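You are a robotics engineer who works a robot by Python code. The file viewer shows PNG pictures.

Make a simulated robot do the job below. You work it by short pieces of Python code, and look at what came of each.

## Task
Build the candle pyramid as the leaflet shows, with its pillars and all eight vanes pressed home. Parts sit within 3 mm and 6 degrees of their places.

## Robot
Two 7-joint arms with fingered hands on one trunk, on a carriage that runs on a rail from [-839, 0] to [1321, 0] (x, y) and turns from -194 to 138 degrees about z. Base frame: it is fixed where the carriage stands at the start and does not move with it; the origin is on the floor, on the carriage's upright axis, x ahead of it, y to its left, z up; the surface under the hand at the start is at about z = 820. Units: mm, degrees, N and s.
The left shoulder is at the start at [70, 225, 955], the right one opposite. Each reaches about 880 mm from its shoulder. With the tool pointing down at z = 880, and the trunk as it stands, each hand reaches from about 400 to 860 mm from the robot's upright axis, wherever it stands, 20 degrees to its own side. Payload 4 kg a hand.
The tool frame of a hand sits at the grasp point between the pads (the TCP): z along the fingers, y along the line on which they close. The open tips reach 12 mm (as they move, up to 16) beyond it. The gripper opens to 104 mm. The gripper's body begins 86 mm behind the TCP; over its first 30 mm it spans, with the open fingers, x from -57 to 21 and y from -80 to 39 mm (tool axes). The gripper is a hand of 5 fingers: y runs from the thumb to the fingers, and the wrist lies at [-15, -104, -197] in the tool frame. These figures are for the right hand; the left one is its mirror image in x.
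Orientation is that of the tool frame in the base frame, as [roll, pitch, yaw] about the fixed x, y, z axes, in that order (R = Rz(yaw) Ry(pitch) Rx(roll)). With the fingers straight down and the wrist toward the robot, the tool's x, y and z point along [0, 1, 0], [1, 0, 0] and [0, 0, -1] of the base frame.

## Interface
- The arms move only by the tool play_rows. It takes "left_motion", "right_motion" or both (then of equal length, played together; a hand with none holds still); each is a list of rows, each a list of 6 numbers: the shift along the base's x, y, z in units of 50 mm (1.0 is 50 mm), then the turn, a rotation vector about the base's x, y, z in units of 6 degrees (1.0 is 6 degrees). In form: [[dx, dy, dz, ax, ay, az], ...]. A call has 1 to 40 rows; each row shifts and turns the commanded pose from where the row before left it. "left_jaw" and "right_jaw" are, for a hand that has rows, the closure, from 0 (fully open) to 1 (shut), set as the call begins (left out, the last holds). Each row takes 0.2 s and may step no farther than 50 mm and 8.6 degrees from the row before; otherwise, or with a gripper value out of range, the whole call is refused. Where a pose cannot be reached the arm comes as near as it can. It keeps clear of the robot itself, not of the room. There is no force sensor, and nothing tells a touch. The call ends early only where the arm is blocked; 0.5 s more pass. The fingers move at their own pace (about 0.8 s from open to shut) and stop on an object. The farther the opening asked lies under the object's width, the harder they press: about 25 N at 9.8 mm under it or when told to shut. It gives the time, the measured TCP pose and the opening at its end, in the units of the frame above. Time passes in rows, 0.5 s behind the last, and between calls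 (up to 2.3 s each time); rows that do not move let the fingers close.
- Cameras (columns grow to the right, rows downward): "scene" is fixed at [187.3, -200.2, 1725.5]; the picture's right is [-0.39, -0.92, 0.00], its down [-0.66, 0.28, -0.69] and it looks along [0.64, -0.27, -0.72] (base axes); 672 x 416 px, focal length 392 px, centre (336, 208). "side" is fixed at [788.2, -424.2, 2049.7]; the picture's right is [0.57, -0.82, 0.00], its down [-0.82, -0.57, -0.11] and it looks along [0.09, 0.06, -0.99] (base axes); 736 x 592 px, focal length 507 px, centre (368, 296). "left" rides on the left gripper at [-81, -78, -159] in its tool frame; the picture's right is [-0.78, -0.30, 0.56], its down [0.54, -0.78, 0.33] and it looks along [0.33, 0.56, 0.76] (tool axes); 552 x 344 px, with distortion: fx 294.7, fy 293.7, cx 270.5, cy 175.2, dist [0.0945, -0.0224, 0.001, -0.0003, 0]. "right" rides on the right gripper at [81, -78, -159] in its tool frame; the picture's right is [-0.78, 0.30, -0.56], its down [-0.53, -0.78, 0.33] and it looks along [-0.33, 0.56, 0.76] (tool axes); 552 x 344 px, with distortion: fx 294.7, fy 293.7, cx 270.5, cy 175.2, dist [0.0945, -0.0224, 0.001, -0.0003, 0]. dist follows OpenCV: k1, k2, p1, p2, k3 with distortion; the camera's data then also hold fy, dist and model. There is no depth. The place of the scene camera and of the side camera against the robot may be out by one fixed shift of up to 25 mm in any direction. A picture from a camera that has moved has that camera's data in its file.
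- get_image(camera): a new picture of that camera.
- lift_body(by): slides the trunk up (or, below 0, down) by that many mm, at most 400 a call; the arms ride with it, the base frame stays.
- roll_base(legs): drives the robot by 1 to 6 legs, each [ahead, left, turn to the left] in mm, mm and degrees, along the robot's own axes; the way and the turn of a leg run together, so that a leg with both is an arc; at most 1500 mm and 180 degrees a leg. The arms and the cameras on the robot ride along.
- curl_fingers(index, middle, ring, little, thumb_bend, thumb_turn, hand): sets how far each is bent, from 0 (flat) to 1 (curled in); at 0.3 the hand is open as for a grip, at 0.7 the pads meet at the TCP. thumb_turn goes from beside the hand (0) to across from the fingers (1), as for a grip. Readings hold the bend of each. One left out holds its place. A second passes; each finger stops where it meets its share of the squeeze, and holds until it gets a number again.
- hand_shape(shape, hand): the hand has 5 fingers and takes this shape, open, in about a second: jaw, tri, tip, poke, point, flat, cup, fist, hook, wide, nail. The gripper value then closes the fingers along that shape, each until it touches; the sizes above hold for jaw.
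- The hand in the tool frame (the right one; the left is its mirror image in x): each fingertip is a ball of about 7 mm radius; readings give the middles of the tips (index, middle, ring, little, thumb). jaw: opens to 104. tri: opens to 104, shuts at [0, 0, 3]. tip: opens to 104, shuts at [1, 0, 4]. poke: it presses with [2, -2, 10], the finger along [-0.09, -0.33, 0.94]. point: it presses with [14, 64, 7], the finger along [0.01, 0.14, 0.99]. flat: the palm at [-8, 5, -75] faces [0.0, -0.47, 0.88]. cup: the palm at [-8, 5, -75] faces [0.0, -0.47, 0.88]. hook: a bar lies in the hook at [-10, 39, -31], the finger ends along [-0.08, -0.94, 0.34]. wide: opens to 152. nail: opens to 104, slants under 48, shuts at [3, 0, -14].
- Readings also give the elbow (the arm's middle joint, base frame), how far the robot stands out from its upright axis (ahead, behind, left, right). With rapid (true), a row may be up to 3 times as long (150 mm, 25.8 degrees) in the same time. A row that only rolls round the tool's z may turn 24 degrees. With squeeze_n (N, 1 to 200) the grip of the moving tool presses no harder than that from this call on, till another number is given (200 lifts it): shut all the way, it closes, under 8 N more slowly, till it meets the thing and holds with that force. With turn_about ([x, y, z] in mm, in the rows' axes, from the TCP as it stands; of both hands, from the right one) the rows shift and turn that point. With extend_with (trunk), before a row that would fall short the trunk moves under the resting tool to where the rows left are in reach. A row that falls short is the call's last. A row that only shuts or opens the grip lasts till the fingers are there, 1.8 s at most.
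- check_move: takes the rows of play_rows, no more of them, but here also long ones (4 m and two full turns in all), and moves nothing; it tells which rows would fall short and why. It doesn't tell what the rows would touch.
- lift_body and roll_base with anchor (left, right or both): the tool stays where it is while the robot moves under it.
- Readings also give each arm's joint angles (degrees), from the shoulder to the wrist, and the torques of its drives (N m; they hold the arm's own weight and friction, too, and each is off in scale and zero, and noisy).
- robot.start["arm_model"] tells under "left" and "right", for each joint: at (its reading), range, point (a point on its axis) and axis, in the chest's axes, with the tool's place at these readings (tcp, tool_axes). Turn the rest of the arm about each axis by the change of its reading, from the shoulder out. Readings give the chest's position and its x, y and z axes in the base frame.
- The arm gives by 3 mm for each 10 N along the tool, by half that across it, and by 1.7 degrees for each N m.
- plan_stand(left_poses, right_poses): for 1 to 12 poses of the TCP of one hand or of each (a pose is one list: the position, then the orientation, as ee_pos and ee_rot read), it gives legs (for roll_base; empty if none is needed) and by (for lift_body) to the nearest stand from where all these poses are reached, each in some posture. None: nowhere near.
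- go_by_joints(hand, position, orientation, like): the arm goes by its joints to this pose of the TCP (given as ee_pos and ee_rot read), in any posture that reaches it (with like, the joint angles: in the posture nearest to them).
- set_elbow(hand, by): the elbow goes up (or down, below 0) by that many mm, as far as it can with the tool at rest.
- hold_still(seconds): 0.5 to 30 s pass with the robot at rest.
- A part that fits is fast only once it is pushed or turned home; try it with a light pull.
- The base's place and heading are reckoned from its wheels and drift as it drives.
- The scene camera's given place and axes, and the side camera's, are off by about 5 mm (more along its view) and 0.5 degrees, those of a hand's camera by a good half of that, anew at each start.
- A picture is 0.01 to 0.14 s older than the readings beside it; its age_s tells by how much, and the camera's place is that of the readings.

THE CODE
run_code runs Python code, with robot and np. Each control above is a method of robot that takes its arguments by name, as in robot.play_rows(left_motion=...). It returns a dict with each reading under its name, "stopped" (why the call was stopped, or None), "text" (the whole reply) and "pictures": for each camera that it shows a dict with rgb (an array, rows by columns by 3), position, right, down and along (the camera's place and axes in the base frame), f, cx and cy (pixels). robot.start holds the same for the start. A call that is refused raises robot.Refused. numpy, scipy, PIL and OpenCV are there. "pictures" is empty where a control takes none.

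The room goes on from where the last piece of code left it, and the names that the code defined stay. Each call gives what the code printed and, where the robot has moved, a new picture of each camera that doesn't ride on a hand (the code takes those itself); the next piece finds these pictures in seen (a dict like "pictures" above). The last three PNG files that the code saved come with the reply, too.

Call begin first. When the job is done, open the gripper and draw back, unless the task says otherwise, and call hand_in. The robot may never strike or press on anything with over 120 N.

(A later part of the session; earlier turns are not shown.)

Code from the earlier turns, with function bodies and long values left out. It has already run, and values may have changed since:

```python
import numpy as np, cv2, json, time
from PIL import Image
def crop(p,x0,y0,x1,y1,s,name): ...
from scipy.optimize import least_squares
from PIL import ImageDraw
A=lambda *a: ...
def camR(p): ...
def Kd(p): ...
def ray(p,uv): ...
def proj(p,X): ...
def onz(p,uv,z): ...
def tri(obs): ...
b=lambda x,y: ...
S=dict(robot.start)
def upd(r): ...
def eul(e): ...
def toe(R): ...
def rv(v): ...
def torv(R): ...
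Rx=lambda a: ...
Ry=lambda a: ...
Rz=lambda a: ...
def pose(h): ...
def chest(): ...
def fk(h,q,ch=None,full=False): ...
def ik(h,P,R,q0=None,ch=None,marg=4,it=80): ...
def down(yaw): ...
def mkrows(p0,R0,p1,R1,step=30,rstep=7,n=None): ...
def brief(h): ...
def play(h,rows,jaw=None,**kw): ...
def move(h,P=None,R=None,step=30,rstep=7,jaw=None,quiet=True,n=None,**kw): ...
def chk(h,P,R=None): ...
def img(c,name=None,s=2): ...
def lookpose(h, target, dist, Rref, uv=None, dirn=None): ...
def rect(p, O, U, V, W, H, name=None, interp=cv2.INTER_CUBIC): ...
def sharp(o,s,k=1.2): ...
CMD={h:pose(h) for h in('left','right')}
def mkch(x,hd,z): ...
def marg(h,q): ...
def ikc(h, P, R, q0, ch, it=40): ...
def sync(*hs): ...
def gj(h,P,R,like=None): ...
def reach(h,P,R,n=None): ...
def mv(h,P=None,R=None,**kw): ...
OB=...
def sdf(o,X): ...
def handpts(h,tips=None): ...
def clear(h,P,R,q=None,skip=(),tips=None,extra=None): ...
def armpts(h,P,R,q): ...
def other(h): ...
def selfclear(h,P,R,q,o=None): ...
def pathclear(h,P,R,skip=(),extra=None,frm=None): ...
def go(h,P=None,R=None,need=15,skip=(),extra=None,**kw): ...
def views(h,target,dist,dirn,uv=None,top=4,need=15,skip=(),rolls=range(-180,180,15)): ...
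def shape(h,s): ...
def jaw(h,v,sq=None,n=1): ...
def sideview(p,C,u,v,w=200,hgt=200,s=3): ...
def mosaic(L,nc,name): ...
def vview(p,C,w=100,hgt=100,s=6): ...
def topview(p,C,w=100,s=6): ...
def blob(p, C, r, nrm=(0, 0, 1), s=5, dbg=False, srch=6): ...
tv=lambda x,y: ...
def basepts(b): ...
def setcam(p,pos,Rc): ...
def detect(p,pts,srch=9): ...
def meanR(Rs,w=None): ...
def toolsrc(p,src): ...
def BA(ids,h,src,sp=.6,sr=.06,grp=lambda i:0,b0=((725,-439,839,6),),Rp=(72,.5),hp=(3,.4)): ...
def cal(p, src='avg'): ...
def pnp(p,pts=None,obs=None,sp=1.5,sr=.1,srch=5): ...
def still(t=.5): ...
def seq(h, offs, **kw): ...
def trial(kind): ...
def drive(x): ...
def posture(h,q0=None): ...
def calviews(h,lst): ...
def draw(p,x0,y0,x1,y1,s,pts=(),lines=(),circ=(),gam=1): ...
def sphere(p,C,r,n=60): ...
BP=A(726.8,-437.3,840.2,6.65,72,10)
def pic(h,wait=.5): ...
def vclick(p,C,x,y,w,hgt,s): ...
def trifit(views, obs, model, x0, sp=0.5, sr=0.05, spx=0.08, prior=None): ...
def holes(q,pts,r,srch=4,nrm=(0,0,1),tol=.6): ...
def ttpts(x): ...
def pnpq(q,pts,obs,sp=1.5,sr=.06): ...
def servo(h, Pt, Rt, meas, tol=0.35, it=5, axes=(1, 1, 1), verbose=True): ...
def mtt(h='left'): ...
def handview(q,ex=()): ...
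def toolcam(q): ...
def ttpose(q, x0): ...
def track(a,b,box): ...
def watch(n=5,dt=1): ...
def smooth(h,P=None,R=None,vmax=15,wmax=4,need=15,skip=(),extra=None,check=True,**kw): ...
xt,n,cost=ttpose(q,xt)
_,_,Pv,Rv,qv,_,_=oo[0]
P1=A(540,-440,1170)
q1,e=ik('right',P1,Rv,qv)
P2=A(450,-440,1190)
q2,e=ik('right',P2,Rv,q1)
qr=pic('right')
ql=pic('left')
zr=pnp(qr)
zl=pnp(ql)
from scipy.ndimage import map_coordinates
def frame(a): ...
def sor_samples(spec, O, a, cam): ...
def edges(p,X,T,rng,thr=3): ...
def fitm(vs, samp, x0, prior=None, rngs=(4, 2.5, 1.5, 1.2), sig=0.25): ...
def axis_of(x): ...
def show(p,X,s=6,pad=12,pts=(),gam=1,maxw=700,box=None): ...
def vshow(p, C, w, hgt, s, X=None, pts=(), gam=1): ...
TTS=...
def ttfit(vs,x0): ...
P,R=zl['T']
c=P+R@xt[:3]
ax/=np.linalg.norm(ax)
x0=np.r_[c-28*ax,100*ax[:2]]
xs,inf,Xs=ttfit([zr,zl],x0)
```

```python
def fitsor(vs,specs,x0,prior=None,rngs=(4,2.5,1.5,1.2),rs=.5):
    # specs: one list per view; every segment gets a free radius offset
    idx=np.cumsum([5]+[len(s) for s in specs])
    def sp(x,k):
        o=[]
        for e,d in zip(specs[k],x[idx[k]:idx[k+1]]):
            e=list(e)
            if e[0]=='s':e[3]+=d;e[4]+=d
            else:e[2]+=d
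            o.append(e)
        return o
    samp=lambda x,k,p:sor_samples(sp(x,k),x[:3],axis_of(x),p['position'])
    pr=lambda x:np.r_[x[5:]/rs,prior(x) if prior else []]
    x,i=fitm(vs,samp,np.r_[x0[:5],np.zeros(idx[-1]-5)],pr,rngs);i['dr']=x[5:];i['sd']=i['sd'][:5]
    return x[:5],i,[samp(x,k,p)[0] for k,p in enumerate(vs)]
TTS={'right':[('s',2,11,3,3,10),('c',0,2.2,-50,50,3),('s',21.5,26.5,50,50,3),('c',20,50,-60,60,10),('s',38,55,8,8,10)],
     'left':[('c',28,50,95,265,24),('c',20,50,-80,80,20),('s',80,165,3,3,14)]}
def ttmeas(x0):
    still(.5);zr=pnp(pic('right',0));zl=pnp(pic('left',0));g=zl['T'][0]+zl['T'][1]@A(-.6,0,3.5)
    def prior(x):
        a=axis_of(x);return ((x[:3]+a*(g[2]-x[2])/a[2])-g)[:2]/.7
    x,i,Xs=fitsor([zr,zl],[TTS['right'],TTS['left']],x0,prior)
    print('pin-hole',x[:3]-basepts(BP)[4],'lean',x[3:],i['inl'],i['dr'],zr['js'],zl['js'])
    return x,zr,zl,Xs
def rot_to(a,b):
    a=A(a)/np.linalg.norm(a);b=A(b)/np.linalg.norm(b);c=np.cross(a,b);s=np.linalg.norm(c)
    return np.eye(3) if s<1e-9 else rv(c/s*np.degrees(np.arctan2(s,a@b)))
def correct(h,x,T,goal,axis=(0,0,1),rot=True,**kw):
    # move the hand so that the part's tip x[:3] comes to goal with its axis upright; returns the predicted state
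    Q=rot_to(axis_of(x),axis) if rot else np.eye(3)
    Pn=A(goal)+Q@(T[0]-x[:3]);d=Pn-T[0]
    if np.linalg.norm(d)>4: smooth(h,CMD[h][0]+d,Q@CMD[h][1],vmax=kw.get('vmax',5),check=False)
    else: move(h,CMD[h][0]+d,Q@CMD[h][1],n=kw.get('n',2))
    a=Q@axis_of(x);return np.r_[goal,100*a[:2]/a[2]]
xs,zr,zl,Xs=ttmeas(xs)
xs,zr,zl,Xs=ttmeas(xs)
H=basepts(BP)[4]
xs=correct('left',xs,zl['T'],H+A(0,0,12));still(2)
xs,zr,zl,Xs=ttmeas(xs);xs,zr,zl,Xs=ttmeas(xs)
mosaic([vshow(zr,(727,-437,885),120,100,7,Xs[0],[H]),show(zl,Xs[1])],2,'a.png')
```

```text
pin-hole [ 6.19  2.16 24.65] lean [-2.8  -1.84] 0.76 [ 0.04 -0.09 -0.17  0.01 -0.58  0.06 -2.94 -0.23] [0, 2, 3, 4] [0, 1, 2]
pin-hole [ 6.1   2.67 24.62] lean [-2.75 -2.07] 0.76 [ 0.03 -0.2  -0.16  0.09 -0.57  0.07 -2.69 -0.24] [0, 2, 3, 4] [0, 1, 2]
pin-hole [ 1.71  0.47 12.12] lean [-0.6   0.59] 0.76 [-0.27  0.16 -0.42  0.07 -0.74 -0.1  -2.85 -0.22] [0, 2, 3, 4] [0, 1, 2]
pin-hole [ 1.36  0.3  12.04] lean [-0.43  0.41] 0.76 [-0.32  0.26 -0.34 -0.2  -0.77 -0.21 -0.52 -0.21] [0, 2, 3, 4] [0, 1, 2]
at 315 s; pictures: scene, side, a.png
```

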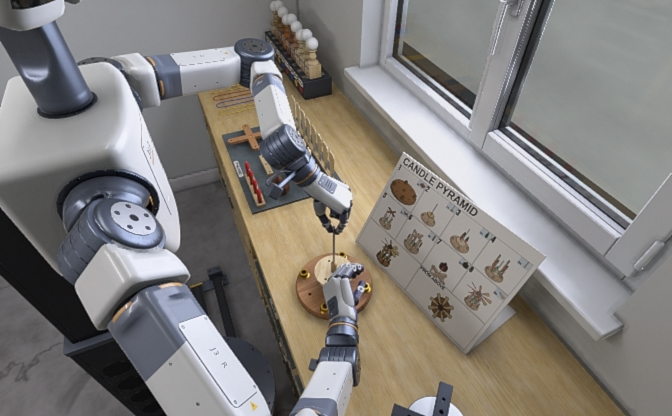

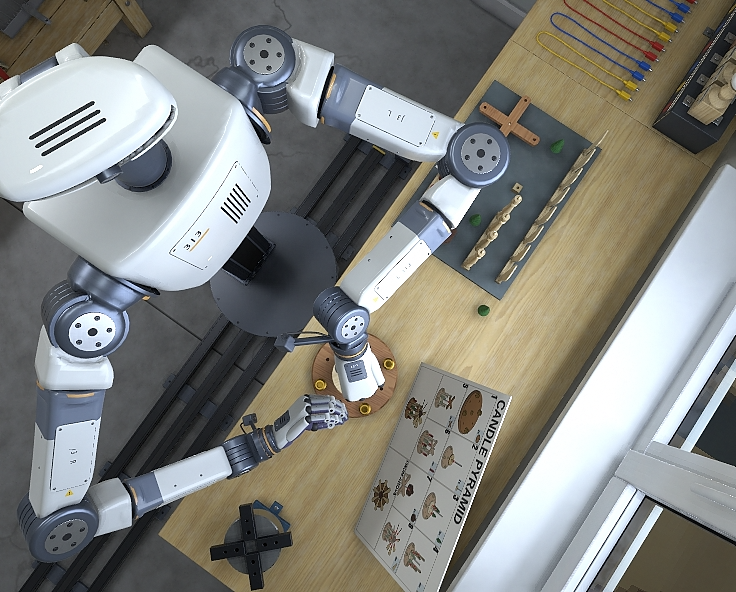

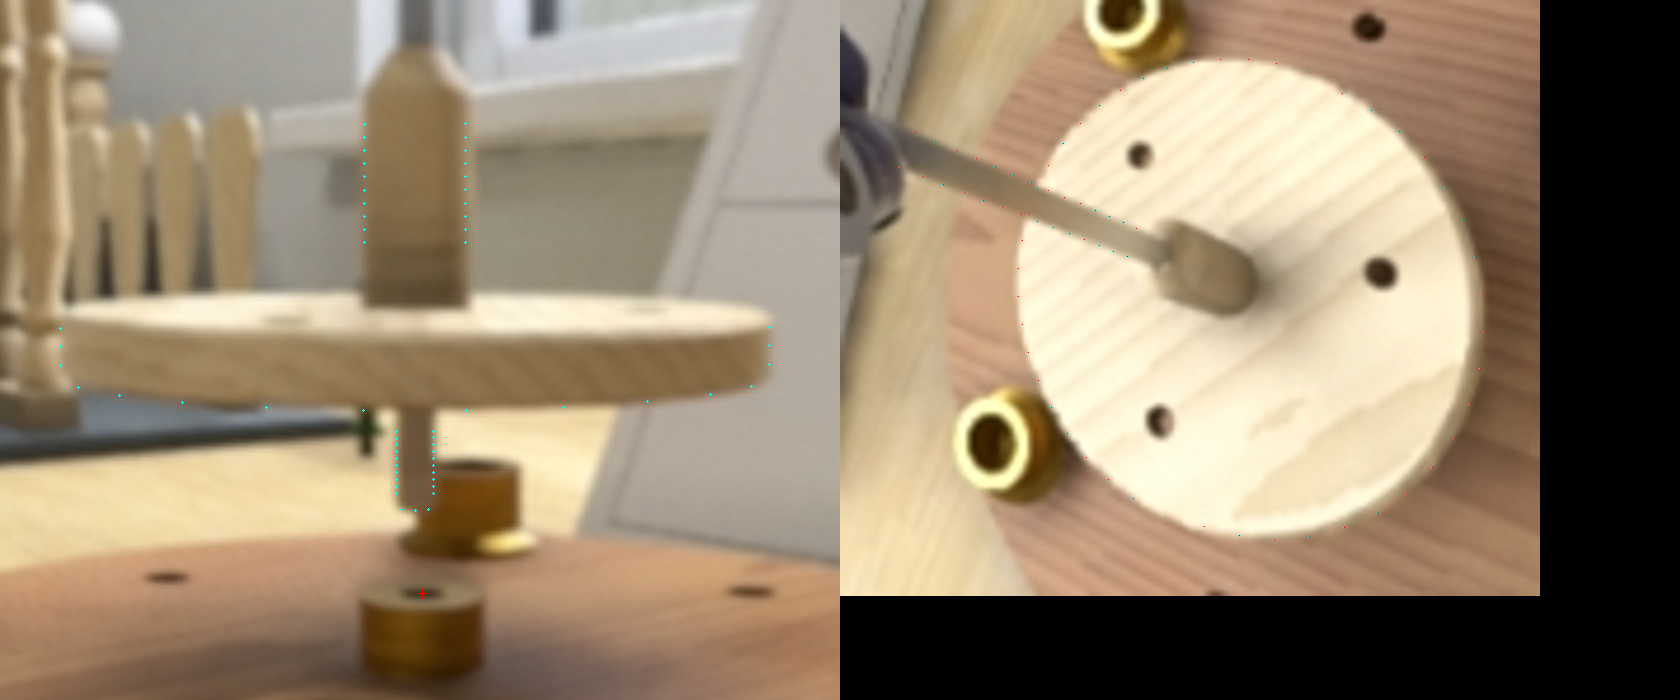

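```python
TTS['left']=[('c',28,50,0,350,36),('s',80,165,3,3,14)]
xs,zr,zl,Xs=ttmeas(xs)
xs=correct('left',xs,zl['T'],H+A(0,0,2),rot=False,vmax=3)
for k in range(4):
    still(1.5);xs,zr,zl,Xs=ttmeas(xs);e=(xs[:3]-H)[:2]
    if np.linalg.norm(e)<.35 or k==3:break
    xs=correct('left',xs,zl['T'],np.r_[H[:2]+.15*e,H[2]+2],rot=False)
mosaic([vshow(zr,(727,-437,865),70,60,11,Xs[0],[H]),show(zl,Xs[1])],2,'a.png')
```

```text
pin-hole [ 2.7  -0.66 12.23] lean [-0.97  0.79] 0.72 [-0.3   0.69 -0.2   0.21 -0.78 -0.56 -0.21] [0, 2, 3] [0, 1, 2]
pin-hole [-2.59  0.53  1.96] lean [0.17 0.84] 0.72 [ 0.11  6.88  0.15  0.41 -0.81 -0.54 -0.23] [0, 2, 3] [1, 2]
pin-hole [ 0.9  -1.96  1.66] lean [-0.65  1.52] 0.76 [-0.01  3.75  0.12  0.22 -0.87 -0.61 -0.2 ] [0, 2, 3] [0, 1, 2]
left pos [ 727.  -437.2 1036.7] rot [178.2   0.4 -40.1] gap 0.3 q [ 81.  16. -97. 115.  43. -67.  68.] err [ 2.28 -3.23 -0.94] [ 0.06 -0.11 -0.09]
pin-hole [-0.27  0.24  2.82] lean [-0.34  2.17] 0.74 [ 0.05  1.83 -0.02 -0.15 -0.84 -0.75 -0.23] [0, 2, 3] [0, 1, 2]
left pos [ 727.  -437.  1036.8] rot [178.2   0.4 -40.1] gap 0.3 q [ 81.  16. -97. 115.  43. -67.  68.] err [ 2.06 -2.82 -0.01] [ 0.06 -0.11 -0.09]
pin-hole [-1.68  3.38  2.24] lean [ 0.01 -0.23] 0.8 [-0.05  2.98 -0.16  0.94 -0.7  -0.6  -0.22] [0, 2, 3] [0, 1, 2]
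at 326 s; pictures: scene, side, a.png
```

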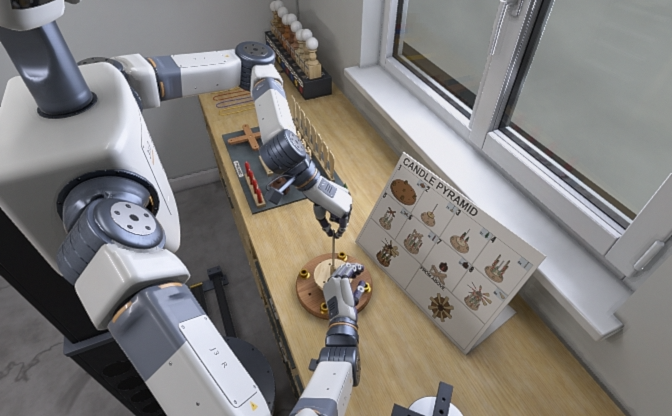

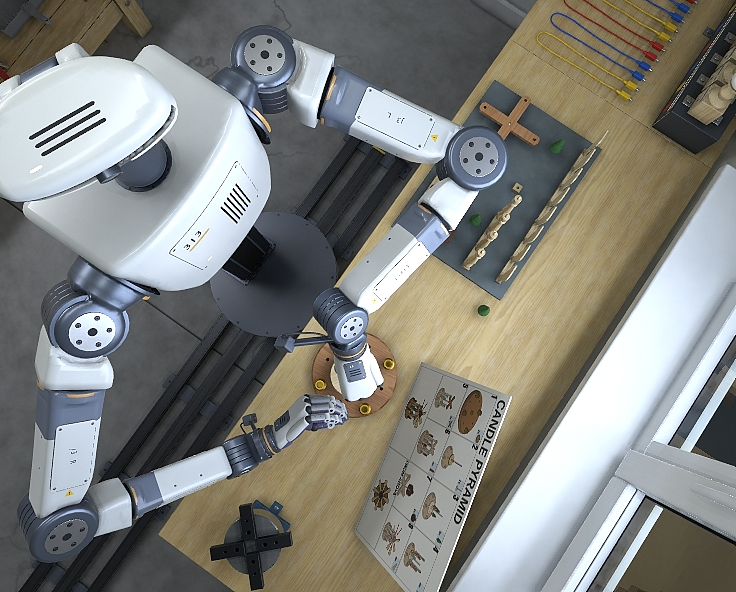

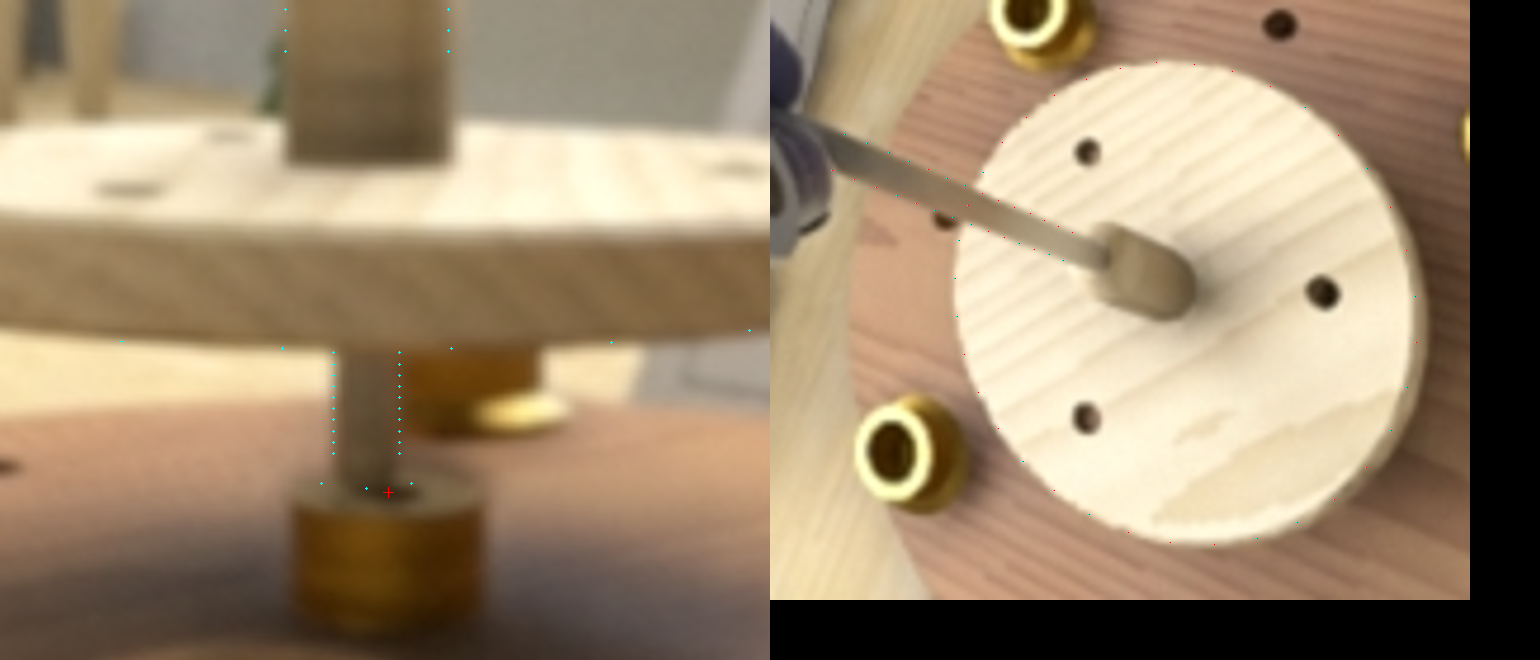

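```python
def ttleft(x0,z):
    zl=pnp(pic('left',0));g=zl['T'][0]+zl['T'][1]@A(-.6,0,3.5)
    def prior(x):
        a=axis_of(x);return np.r_[((x[:3]+a*(g[2]-x[2])/a[2])-g)[:2]/.5,(x[2]-(g[2]-z))/.05]
    x,i,Xs=fitsor([zl],[TTS['left']],x0,prior);return x,zl,g
Lz=zl['T'][0][2]-3.5-xs[2];print(Lz)
t0=S['time']
for k in range(12):
    x,zl,g=ttleft(xs,Lz);print(round(S['time'],2),zl.get('age_s'),x[:3]-H,x[3:],(g-H)[:2],S['left_finger_gap'])
    if k>=6: still(1.1)
```

```text
181.44195504459594
326.2 0.111 [-1.79  3.37  2.22] [ 0.21 -1.77] [-0.46  0.3 ] 0.8
326.2 0.111 [-1.81  3.37  2.27] [ 0.22 -1.77] [-0.47  0.33] 0.8
326.2 0.111 [-1.8   3.37  2.26] [ 0.21 -1.77] [-0.47  0.33] 0.8
326.2 0.111 [-1.77  3.39  2.25] [ 0.19 -1.8 ] [-0.46  0.32] 0.8
326.2 0.111 [-1.81  3.37  2.26] [ 0.21 -1.76] [-0.47  0.33] 0.8
326.2 0.111 [-1.8   3.37  2.24] [ 0.21 -1.76] [-0.48  0.32] 0.8
326.2 0.111 [-1.8   3.36  2.24] [ 0.22 -1.77] [-0.46  0.31] 0.8
327.3 0.116 [-2.43  4.09  2.25] [ 0.79 -2.88] [-0.42  0.29] 0.9
328.4 0.088 [-3.6   8.22  2.09] [ 0.8  -5.19] [-0.46  0.17] 0.9
329.5 0.093 [5.77 6.24 2.08] [-3.9  -4.62] [-0.56  0.23] 0.0
330.6 0.099 [3.96 5.04 2.13] [-2.62 -2.84] [-0.58  0.2 ] 0.0
331.7 0.104 [2.84 6.68 2.05] [-1.9  -5.39] [-0.57  0.17] 0.0
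at 333 s; pictures: scene, side
```

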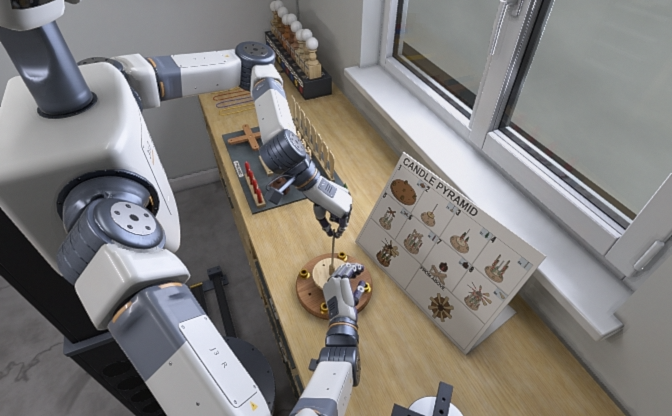

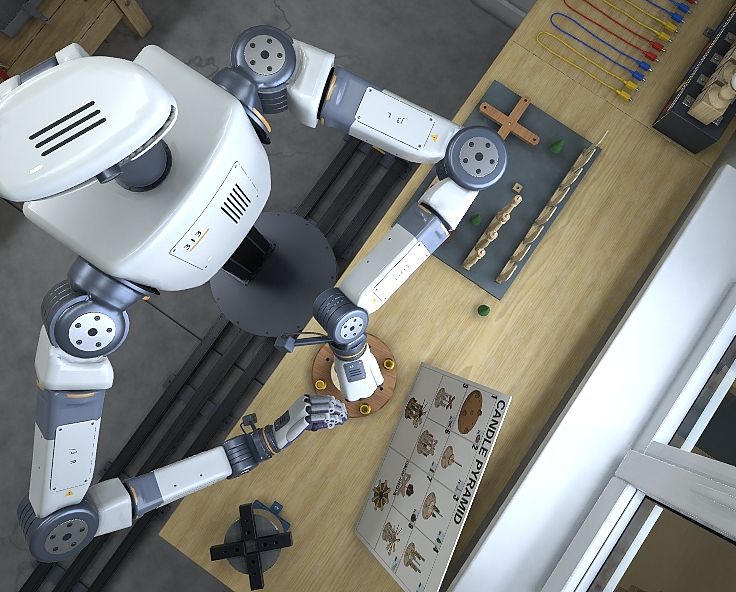

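```python
def series(n,dt=.5):
    global xs
    for k in range(n):
        still(dt);x,zl,g=ttleft(xs,Lz);xs=x;print(round(S['time'],1),(x[:3]-H)[:2],S['left_finger_gap'],zl['tips'][[0,4]].ravel())
    return zl
zl=series(6);a=handview(zl)
jaw('left',1,sq=18);zl=series(10)
mosaic([a,handview(zl)],2,'a.png')
```

```text
333.3 [3.61 5.93] 0.0 [-0.9  8.6  4.3  0.9 -7.9  3.1]
333.8 [3.89 5.34] 0.0 [-0.9  8.6  4.3  0.9 -7.9  3.1]
334.4 [3.71 5.87] 0.0 [-0.9  8.6  4.3  0.9 -7.9  3.1]
334.9 [3.28 5.94] 0.0 [-0.9  8.6  4.3  0.9 -7.9  3.1]
335.4 [3.14 6.18] 0.0 [-0.9  8.6  4.3  0.9 -7.9  3.1]
335.9 [3.42 5.97] 0.0 [-0.9  8.6  4.3  0.9 -7.9  3.1]
337.0 [2.64 8.49] 0.0 [-4.2 -8.2 -1.8  5.8  5.1 -1.8]
337.5 [2.68 8.5 ] 0.0 [-4.2 -8.2 -1.8  5.8  5.1 -1.8]
338.0 [2.52 8.42] 0.0 [-4.2 -8.2 -1.8  5.8  5.1 -1.8]
338.6 [2.47 8.56] 0.0 [-4.2 -8.2 -1.8  5.8  5.1 -1.8]
339.1 [2.32 8.77] 0.0 [-4.2 -8.2 -1.8  5.8  5.1 -1.8]
339.6 [ 1.75 13.05] 0.0 [-4.2 -8.2 -1.8  5.8  5.1 -1.8]
340.1 [ 1.86 14.73] 0.0 [-4.2 -8.2 -1.8  5.8  5.1 -1.8]
340.6 [ 2.12 15.  ] 0.0 [-4.2 -8.2 -1.8  5.8  5.1 -1.8]
341.1 [ 2.1 15. ] 0.0 [-4.2 -8.2 -1.8  5.8  5.1 -1.8]
341.6 [ 2.09 14.95] 0.0 [-4.2 -8.2 -1.8  5.8  5.1 -1.8]
at 342 s; pictures: scene, side, a.png
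```

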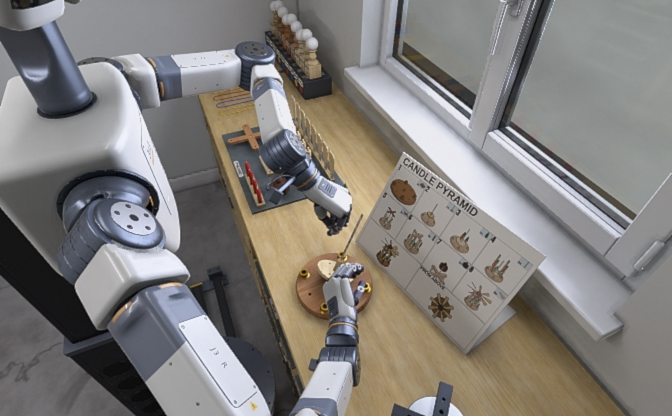

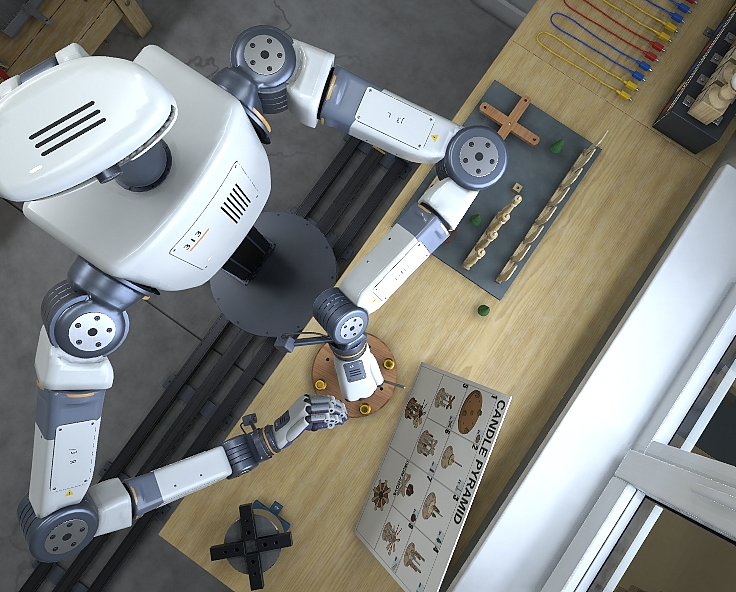

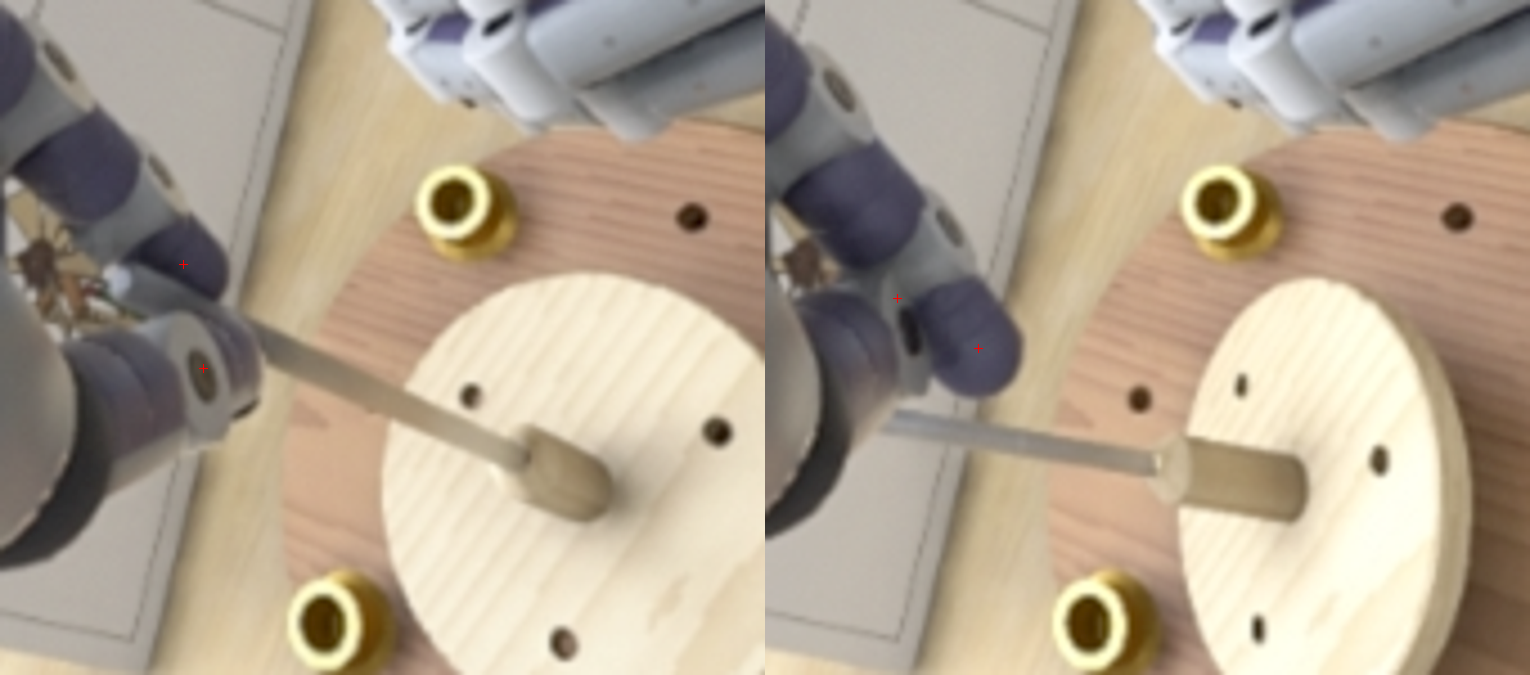

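```python
still(1);zr=pnp(pic('right',0));zl=pnp(pic('left',0));print(zr.get('js'),zl.get('js'),zl['dx'])
mosaic([cv2.resize(z['rgb'],None,fx=2,fy=2,interpolation=cv2.INTER_CUBIC) for z in(zr,zl)],1,'a.png')
mosaic([vshow(zr,(727,-437,900),200,160,5)],1,'b.png')
```

```text
[0, 2, 3] [0, 1, 2, 3, 4] [ 0.73 -1.61  2.25 -0.01  0.04 -0.05]
at 343 s; pictures: scene, side, a.png, b.png
```

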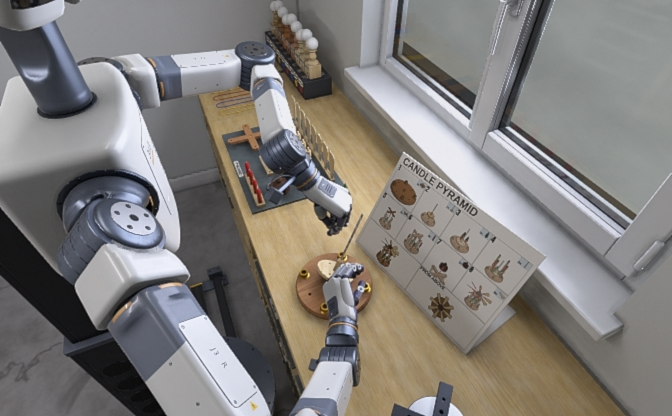

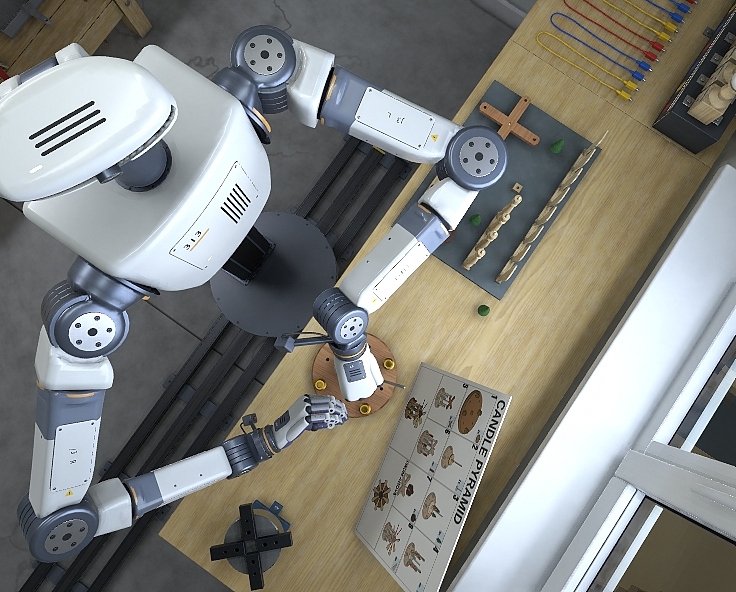

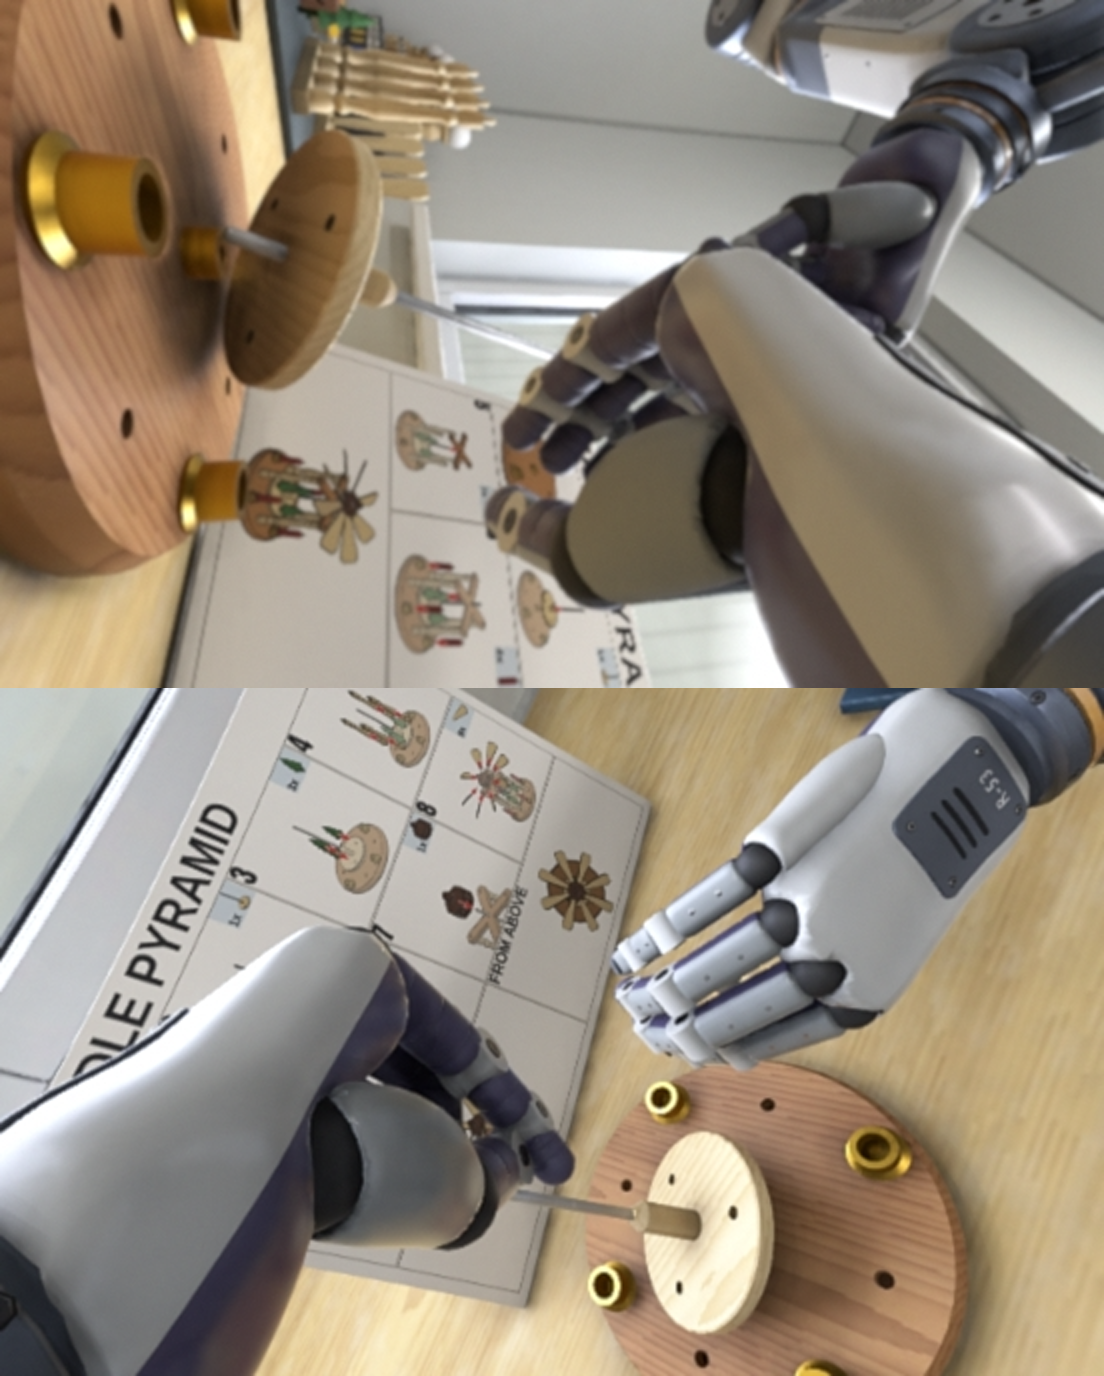

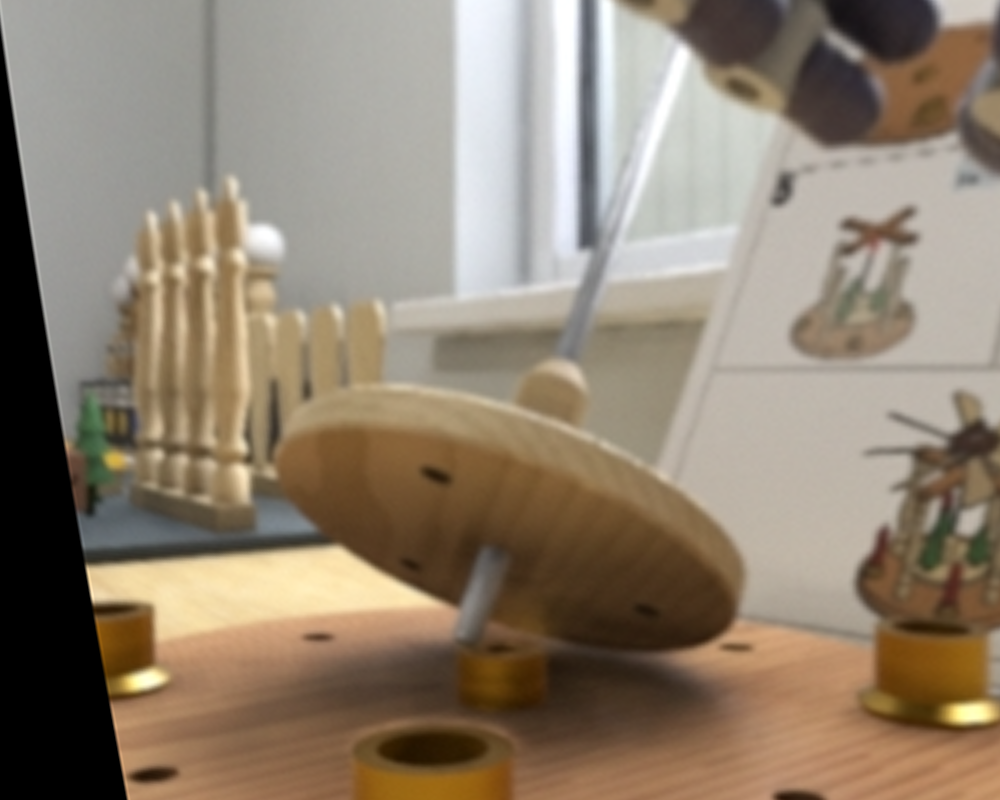

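```python
s1,_=tri([(zr,(396/2,297/2)),(zl,(637/2,527/2))]);print(s1,_)
hc=np.mean([(672,491),(733,524),(679,599)],0)/2
s0,_=tri([(zr,(307/2,266/2)),(zl,hc)]);print(s0,_)
a=(s1-s0)/np.linalg.norm(s1-s0);x0=np.r_[s0-28*a,100*a[:2]/a[2]];print(x0)
SP=[[('s',2,17,3,3,8),('c',20,50,90,270,16),('c',28,50,-70,70,12),('s',68,140,3,3,14)],[('c',28,50,0,350,36),('s',34,54,8,8,8),('s',68,125,3,3,14)]]
x,i,Xs=fitsor([zr,zl],SP,x0,rngs=(7,5,3,2,1.5));print(x,i,axis_of(x))
mosaic([show(zr,Xs[0]),show(zl,Xs[1])],2,'a.png');xs=x
```

```text
[ 741.76 -462.11  908.07] [array([-0.8, -2.2]), array([-1.1, -1.8])]
[ 735.57 -445.19  875.53] [array([-0.6, -1.7]), array([-0.8, -1.1])]
[ 730.91 -432.45  851.04   19.02  -52.02]
[ 729.98 -430.53  852.15   25.46  -62.5 ] {'inl': 0.83, 'sd': array([0.1 , 0.09, 0.13, 0.18, 0.22]), 'dr': array([ 0.06, -0.57, -0.45,  0.1 , -0.14, -0.28, -0.18])} [ 0.21 -0.52  0.83]
at 343 s; pictures: a.png
```

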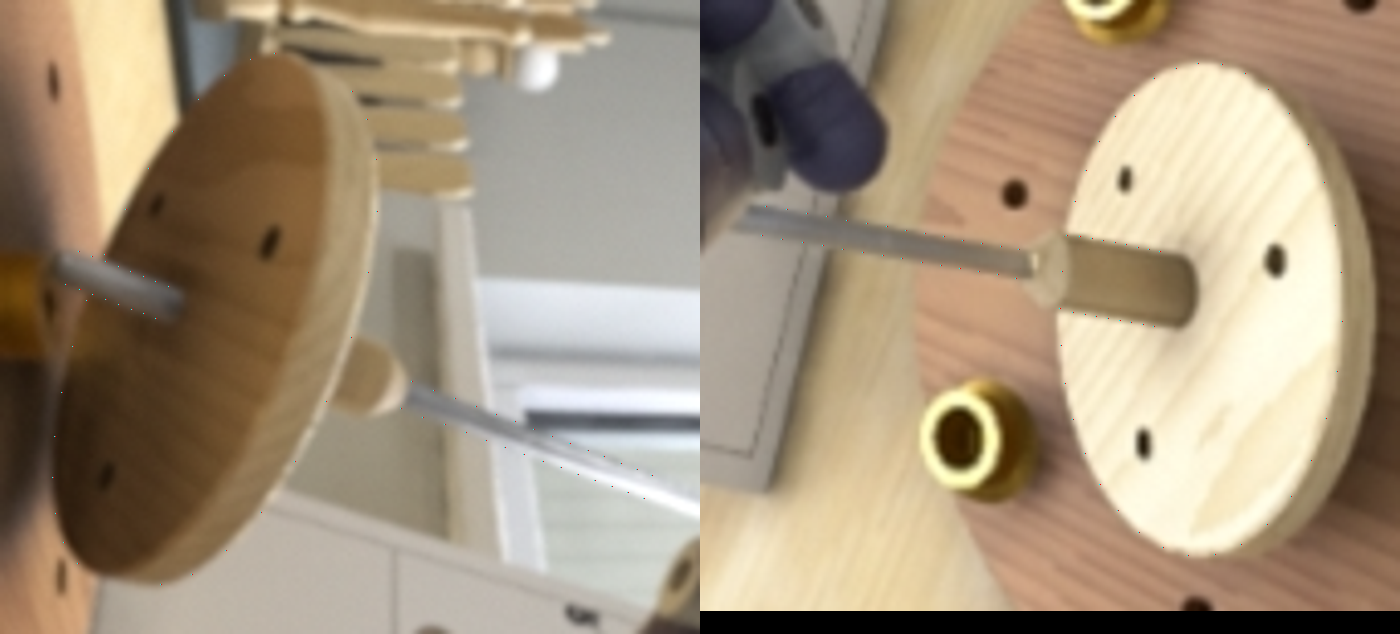

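```python
def sidegrasp(h,a,b,th):
    a=A(a)/np.linalg.norm(a);b=A(b)-a*(A(b)@a);b/=np.linalg.norm(b);c,s=np.cos(np.radians(th)),np.sin(np.radians(th))
    z=-(c*a+s*b);x=(s*a-c*b)*(1 if h=='right' else -1);return np.stack([x,np.cross(z,x),z],1)
move('left',CMD['left'][0]+A(0,20,70))
shape('left','tri');jaw('left',.62,sq=10);print(S['left_fingertips'])
a=axis_of(xs);G=xs[:3]+49*a;Q=rot_to(a,(0,0,1))
OB['shaft']=('c',762,-510,30,1020);OB['tt']=('c',735,-443,50,905)
for az in(-20,0,20,40):
    b=Q.T@A(np.cos(np.radians(az)),np.sin(np.radians(az)),0);R=sidegrasp('left',a,b,47);P=G-3.5*R[:,2]
    q,m=ikc('left',P,R,S['left_joint angles'],None);P2=H+A(0,0,49-18)-3.5*(Q@R)[:,2];q2,m2=ikc('left',P2,Q@R,q,None)
    print(az,toe(R).round(),q.round(),round(m),clear('left',P,R,q,skip=('tt','shaft')),selfclear('left',P,R,q).round(),'|',q2.round(),round(m2),clear('left',P2,Q@R,q2,skip=('tt','shaft')),selfclear('left',P2,Q@R,q2).round())
```

```text
[[-8.2, 26.4, 4.9], [9.3, 27.3, 5.1], [24.7, -6.5, -54.7], [36.1, -8.3, -60.7], [-0.4, -27.1, 2.7]]
-20 [-125.   60.   26.] [ 36.  24. -67.  78. 103. -37.  27.] 47 (np.float64(-2.6), 'base') 75.0 | [ 37.  28. -78.  96.  38. -23.  66.] 48 (np.float64(5.3), 'base') 62.0
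0 [-128.   49.   39.] [ 39.  29. -76.  93.  57. -31.  87.] 51 (np.float64(3.0), 'base') 78.0 | [ 26.  25. -73. 103.  -3. -38. 104.] 41 (np.float64(5.3), 'base') 71.0
20 [-135.   38.   52.] [ 31.  24. -67. 102.  28. -55. 116.] 42 (np.float64(2.9), 'base') 69.0 | [ 14.  17. -67. 105. -24. -55. 117.] 39 (np.float64(5.3), 'base') 77.0
40 [-142.   29.   64.] [ 28.  15. -64. 103.  14. -79. 131.] 36 (np.float64(4.6), 'base') 60.0 | [  9.   7. -66. 100. -40. -72. 129.] 30 (np.float64(5.3), 'base') 65.0
at 347 s; pictures: scene, side
```

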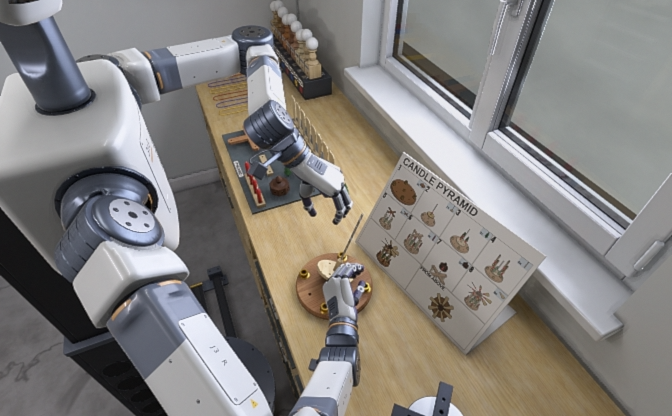

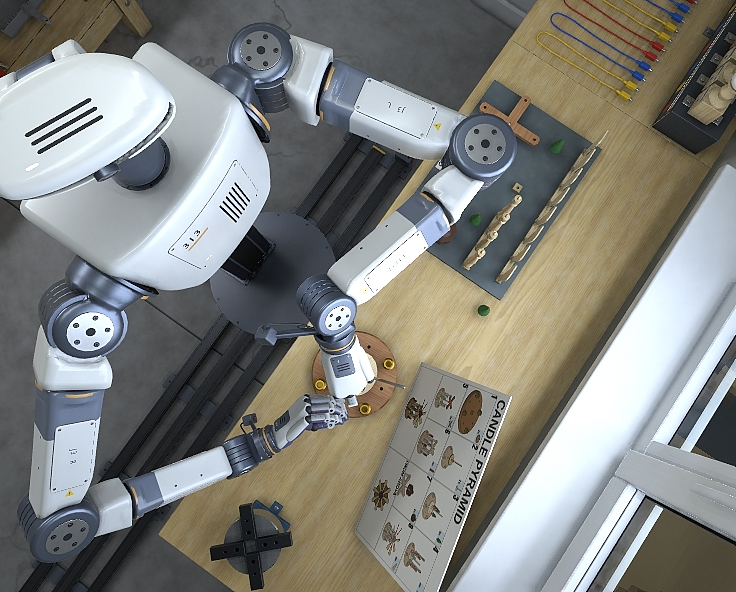

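```python
def handpts(h,tips=None):
    s=1 if h=='right' else -1
    tips=A(S[h+'_fingertips']) if tips is None else A(tips)
    L=[]
    def chain(ps,rs,n=3):
        for (p,q),(r0,r1) in zip(zip(ps,ps[1:]),zip(rs,rs[1:])):
            for a in np.linspace(0,1,n+1)[:-1]: L.append(np.r_[p*(1-a)+q*a,r0*(1-a)+r1*a])
    for j,(t,kx) in enumerate(zip(tips[:4],A(12,-8,-27,-45)*s)):
        k=A(kx,(36,40,36,26)[j],-80)
        if t[2]>-30: d=t+A(0,11-.12*t[1],-15);d[0]=.8*t[0]+.2*kx;pp=A((t[0]+kx)/2,.5*t[1]+(30,38,33,22)[j],-33 if j<3 else -45)
        else: d=A(t[0],t[1]+7,t[2]+20);pp=A((t[0]+kx)/2,28,t[2]+23)
        chain([t,d,pp,k,k+A(0,-10,-10)],[7.2,8.5,9.5,11,12])
    t=tips[4];chain([t,A(t[0],t[1]*.85-13,-15),A(2*s,t[1]*.3-28,-49),A(4*s,-28,-80),A(4*s,-28,-110)],[8,9.5,11,16,16])
    for c,r in[((2,15,-98),22),((-18,15,-98),22),((-38,10,-98),21),((-5,-15,-115),26),((-32,-15,-115),26),((-15,-40,-135),36),((-15,-68,-162),40),((-15,-104,-197),55),((81,-80,-165),28),((45,-90,-175),20)]: L.append(np.r_[A(c)*A(s,1,1),r])
    return np.array(L)
def cups(b=None):
    b=BP if b is None else b;a=np.radians(b[3]+45+np.arange(4)*90);return np.c_[b[0]+85*np.cos(a),b[1]+85*np.sin(a),np.full(4,b[2]+19)]
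OB['base']=('c',BP[0],BP[1],101,841)
for j,c in enumerate(cups()):OB['cup%d'%j]=('c',c[0],c[1],14,860)
def ttclear(h,P,R,x):
    Hh=handpts(h);X=Hh[:,:3]@R.T+P-x[:3];a=axis_of(x);z=X@a;r=np.linalg.norm(X-z[:,None]*a,axis=1);o=[]
    for z0,z1,rr in((20,28,50),(28,60,8),(60,199,3)):
        d=np.c_[r-rr,np.maximum(z0-z,z-z1)];o.append((np.linalg.norm(np.maximum(d,0),axis=1)+np.minimum(d.max(1),0)-Hh[:,3]).min())
    return A(o)
az=5;b=Q.T@A(np.cos(np.radians(az)),np.sin(np.radians(az)),0);Rg=sidegrasp('left',a,b,47);Pg=G-3.5*Rg[:,2]
for back in(90,60,30,10,0): print(back,ttclear('left',Pg-back*Rg[:,2],Rg,xs),clear('left',Pg-back*Rg[:,2],Rg,skip=('tt','shaft')))
go('left',(850,-430,1120),quiet=False)
go('left',Pg-90*Rg[:,2]+A(0,0,90),Rg,quiet=False)
go('left',Pg-90*Rg[:,2],Rg,quiet=False,need=10)
smooth('left',Pg-45*Rg[:,2],Rg,skip=('tt','shaft'),need=8)
still();zr=pnp(pic('right',0));zl=pnp(pic('left',0));print(zr.get('js'),zl.get('js'),zl['dx'],zl['T'][0]-CMD['left'][0])
mosaic([cv2.resize(z['rgb'],None,fx=1.6,fy=1.6,interpolation=cv2.INTER_CUBIC) for z in(zr,zl)],1,'a.png')
```

```text
90 [71.71 72.18 54.62] (np.float64(45.8), 'cup3')
60 [47.17 44.19 35.47] (np.float64(30.2), 'cup3')
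30 [26.37 19.59 20.33] (np.float64(17.4), 'cup3')
10 [12.73 11.23 16.21] (np.float64(3.7), 'cup3')
0 [ 5.91 11.1  17.74] (np.float64(-0.7), 'cup3')
left pos [ 852.8 -431.3 1120.3] rot [178.1   0.3 -40.2] gap 39.1 q [ 87.  40. -89. 131.  57. -66.  56.] err [ 2.8 -1.3  0.3] [-0.08 -0.12 -0.19]
Traceback (most recent call last):
  File "code53", line 29, in <module>
    go('left',Pg-90*Rg[:,2]+A(0,0,90),Rg,quiet=False)
    ~~^^^^^^^^^^^^^^^^^^^^^^^^^^^^^^^^^^^^^^^^^^^^^^^
  File "code14", line 66, in go
    if c[0]<need or s<min(need,15): raise RuntimeError('path clearance %s self %s'%(c,s))
                                    ^^^^^^^^^^^^^^^^^^^^^^^^^^^^^^^^^^^^^^^^^^^^^^^^^^^^^
RuntimeError: path clearance (np.float64(13.9), 'shaft') self 146.2
at 348 s; pictures: scene, side
```

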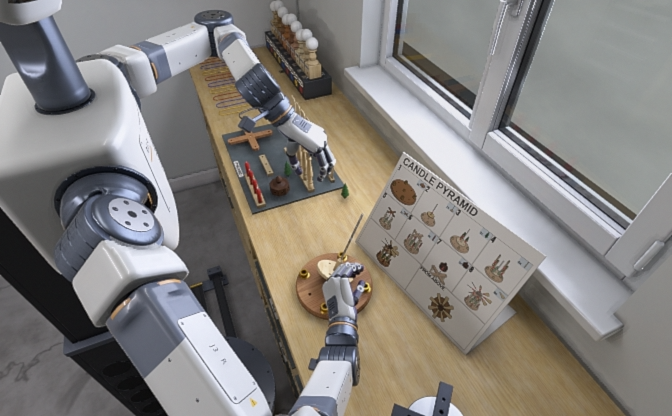

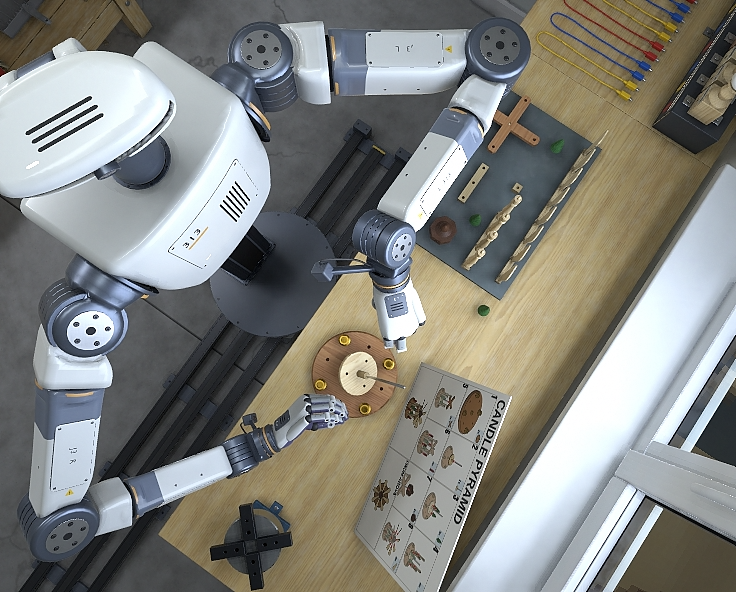

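```python
del OB['shaft'],OB['tt']
for az in(5,20,35,50):
  for th in(40,47):
    b=Q.T@A(np.cos(np.radians(az)),np.sin(np.radians(az)),0);R=sidegrasp('left',a,b,th);P=G-3.5*R[:,2]
    q,m=ikc('left',P,R,[31,24,-67,102,28,-55,116],None);P2=H+A(0,0,49-18)-3.5*(Q@R)[:,2];q2,m2=ikc('left',P2,Q@R,q,None)
    print(az,th,ttclear('left',P,R,xs),clear('left',P,R,q),round(m),'|',clear('left',P2,Q@R,q2),round(m2),q2.round())
```

```text
5 40 [ 7.31 11.42 18.09] (np.float64(3.5), 'cup3') 48 | (np.float64(22.0), 'cup3') 39 [ 27.  22. -74. 105.  -6. -52. 105.]
5 47 [ 6.61 11.42 17.74] (np.float64(-0.7), 'cup3') 48 | (np.float64(16.2), 'cup3') 40 [ 22.  24. -70. 104.  -8. -42. 107.]
20 40 [ 7.31 11.42 18.09] (np.float64(10.8), 'cup3') 44 | (np.float64(26.5), 'base') 39 [ 21.  17. -72. 105. -19. -65. 115.]
20 47 [ 6.61 11.42 17.74] (np.float64(8.3), 'cup3') 42 | (np.float64(25.8), 'base') 39 [ 14.  17. -67. 105. -24. -55. 117.]
35 40 [ 7.31 11.42 18.09] (np.float64(13.5), 'cup3') 39 | (np.float64(26.5), 'base') 31 [ 13.   8. -67. 102. -31. -75. 120.]
35 47 [ 6.61 11.42 17.74] (np.float64(11.8), 'cup3') 40 | (np.float64(23.2), 'cup0') 33 [  9.  10. -66. 102. -37. -67. 125.]
50 40 [ 7.31 11.42 18.09] (np.float64(19.7), 'cup3') 24 | (np.float64(25.5), 'cup0') 22 [  9.  -1. -64.  96. -42. -85. 126.]
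50 47 [ 6.61 11.42 17.74] (np.float64(18.7), 'cup3') 25 | (np.float64(19.2), 'cup0') 24 [  7.   1. -66.  96. -47. -79. 134.]
at 348 s; pictures: none, as the robot has not moved
```

```python
az=22;b=Q.T@A(np.cos(np.radians(az)),np.sin(np.radians(az)),0);Rg=sidegrasp('left',a,b,45);Pg=G-3.5*Rg[:,2]
def ttpath(h,P,R,x):
    p0,R0=CMD[h];w=torv(R@R0.T);return min(ttclear(h,p0+(P-p0)*t,rv(w*t)@R0,x).min() for t in np.linspace(0,1,25))
for P in(Pg-100*Rg[:,2]+A(20,20,90),Pg-100*Rg[:,2],Pg-45*Rg[:,2]):
    c=ttpath('left',P,Rg,xs);print(c);assert c>15
    go('left',P,Rg,quiet=False,step=20)
still();zr=pnp(pic('right',0));zl=pnp(pic('left',0));print(zr.get('js'),zl.get('js'),zl.get('dx'),zl['T'][0]-CMD['left'][0])
mosaic([cv2.resize(z['rgb'],None,fx=1.6,fy=1.6,interpolation=cv2.INTER_CUBIC) for z in(zr,zl)],1,'a.png')
```

```text
85.52910524442309
left pos [ 846.6 -448.5 1041.9] rot [-136.    36.2   51.3] gap 39.1 q [ 60.  47. -77. 126.  51. -60. 128.] err [ 2.99 -2.12 -1.41] [-0.04  0.32 -0.15]
58.959525735794344
left pos [ 824.4 -468.3  952.9] rot [-136.1   36.1   51.1] gap 39.1 q [ 53.  41. -82. 113.  42. -52. 126.] err [ 0.79 -1.92 -0.41] [-0.01  0.2  -0.29]
26.180489276533958
left pos [ 781.3 -461.8  920. ] rot [-136.2   36.    51.1] gap 39.1 q [ 49.  33. -83. 108.  35. -52. 129.] err [ 1.95 -0.98 -1.13] [ 0.01  0.07 -0.23]
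[0, 2, 3] [3] [ 1.24 -1.24 -0.3  -0.01 -0.01  0.01] [ 1.09 -2.78 -1.2 ]
at 355 s; pictures: scene, side, a.png
```

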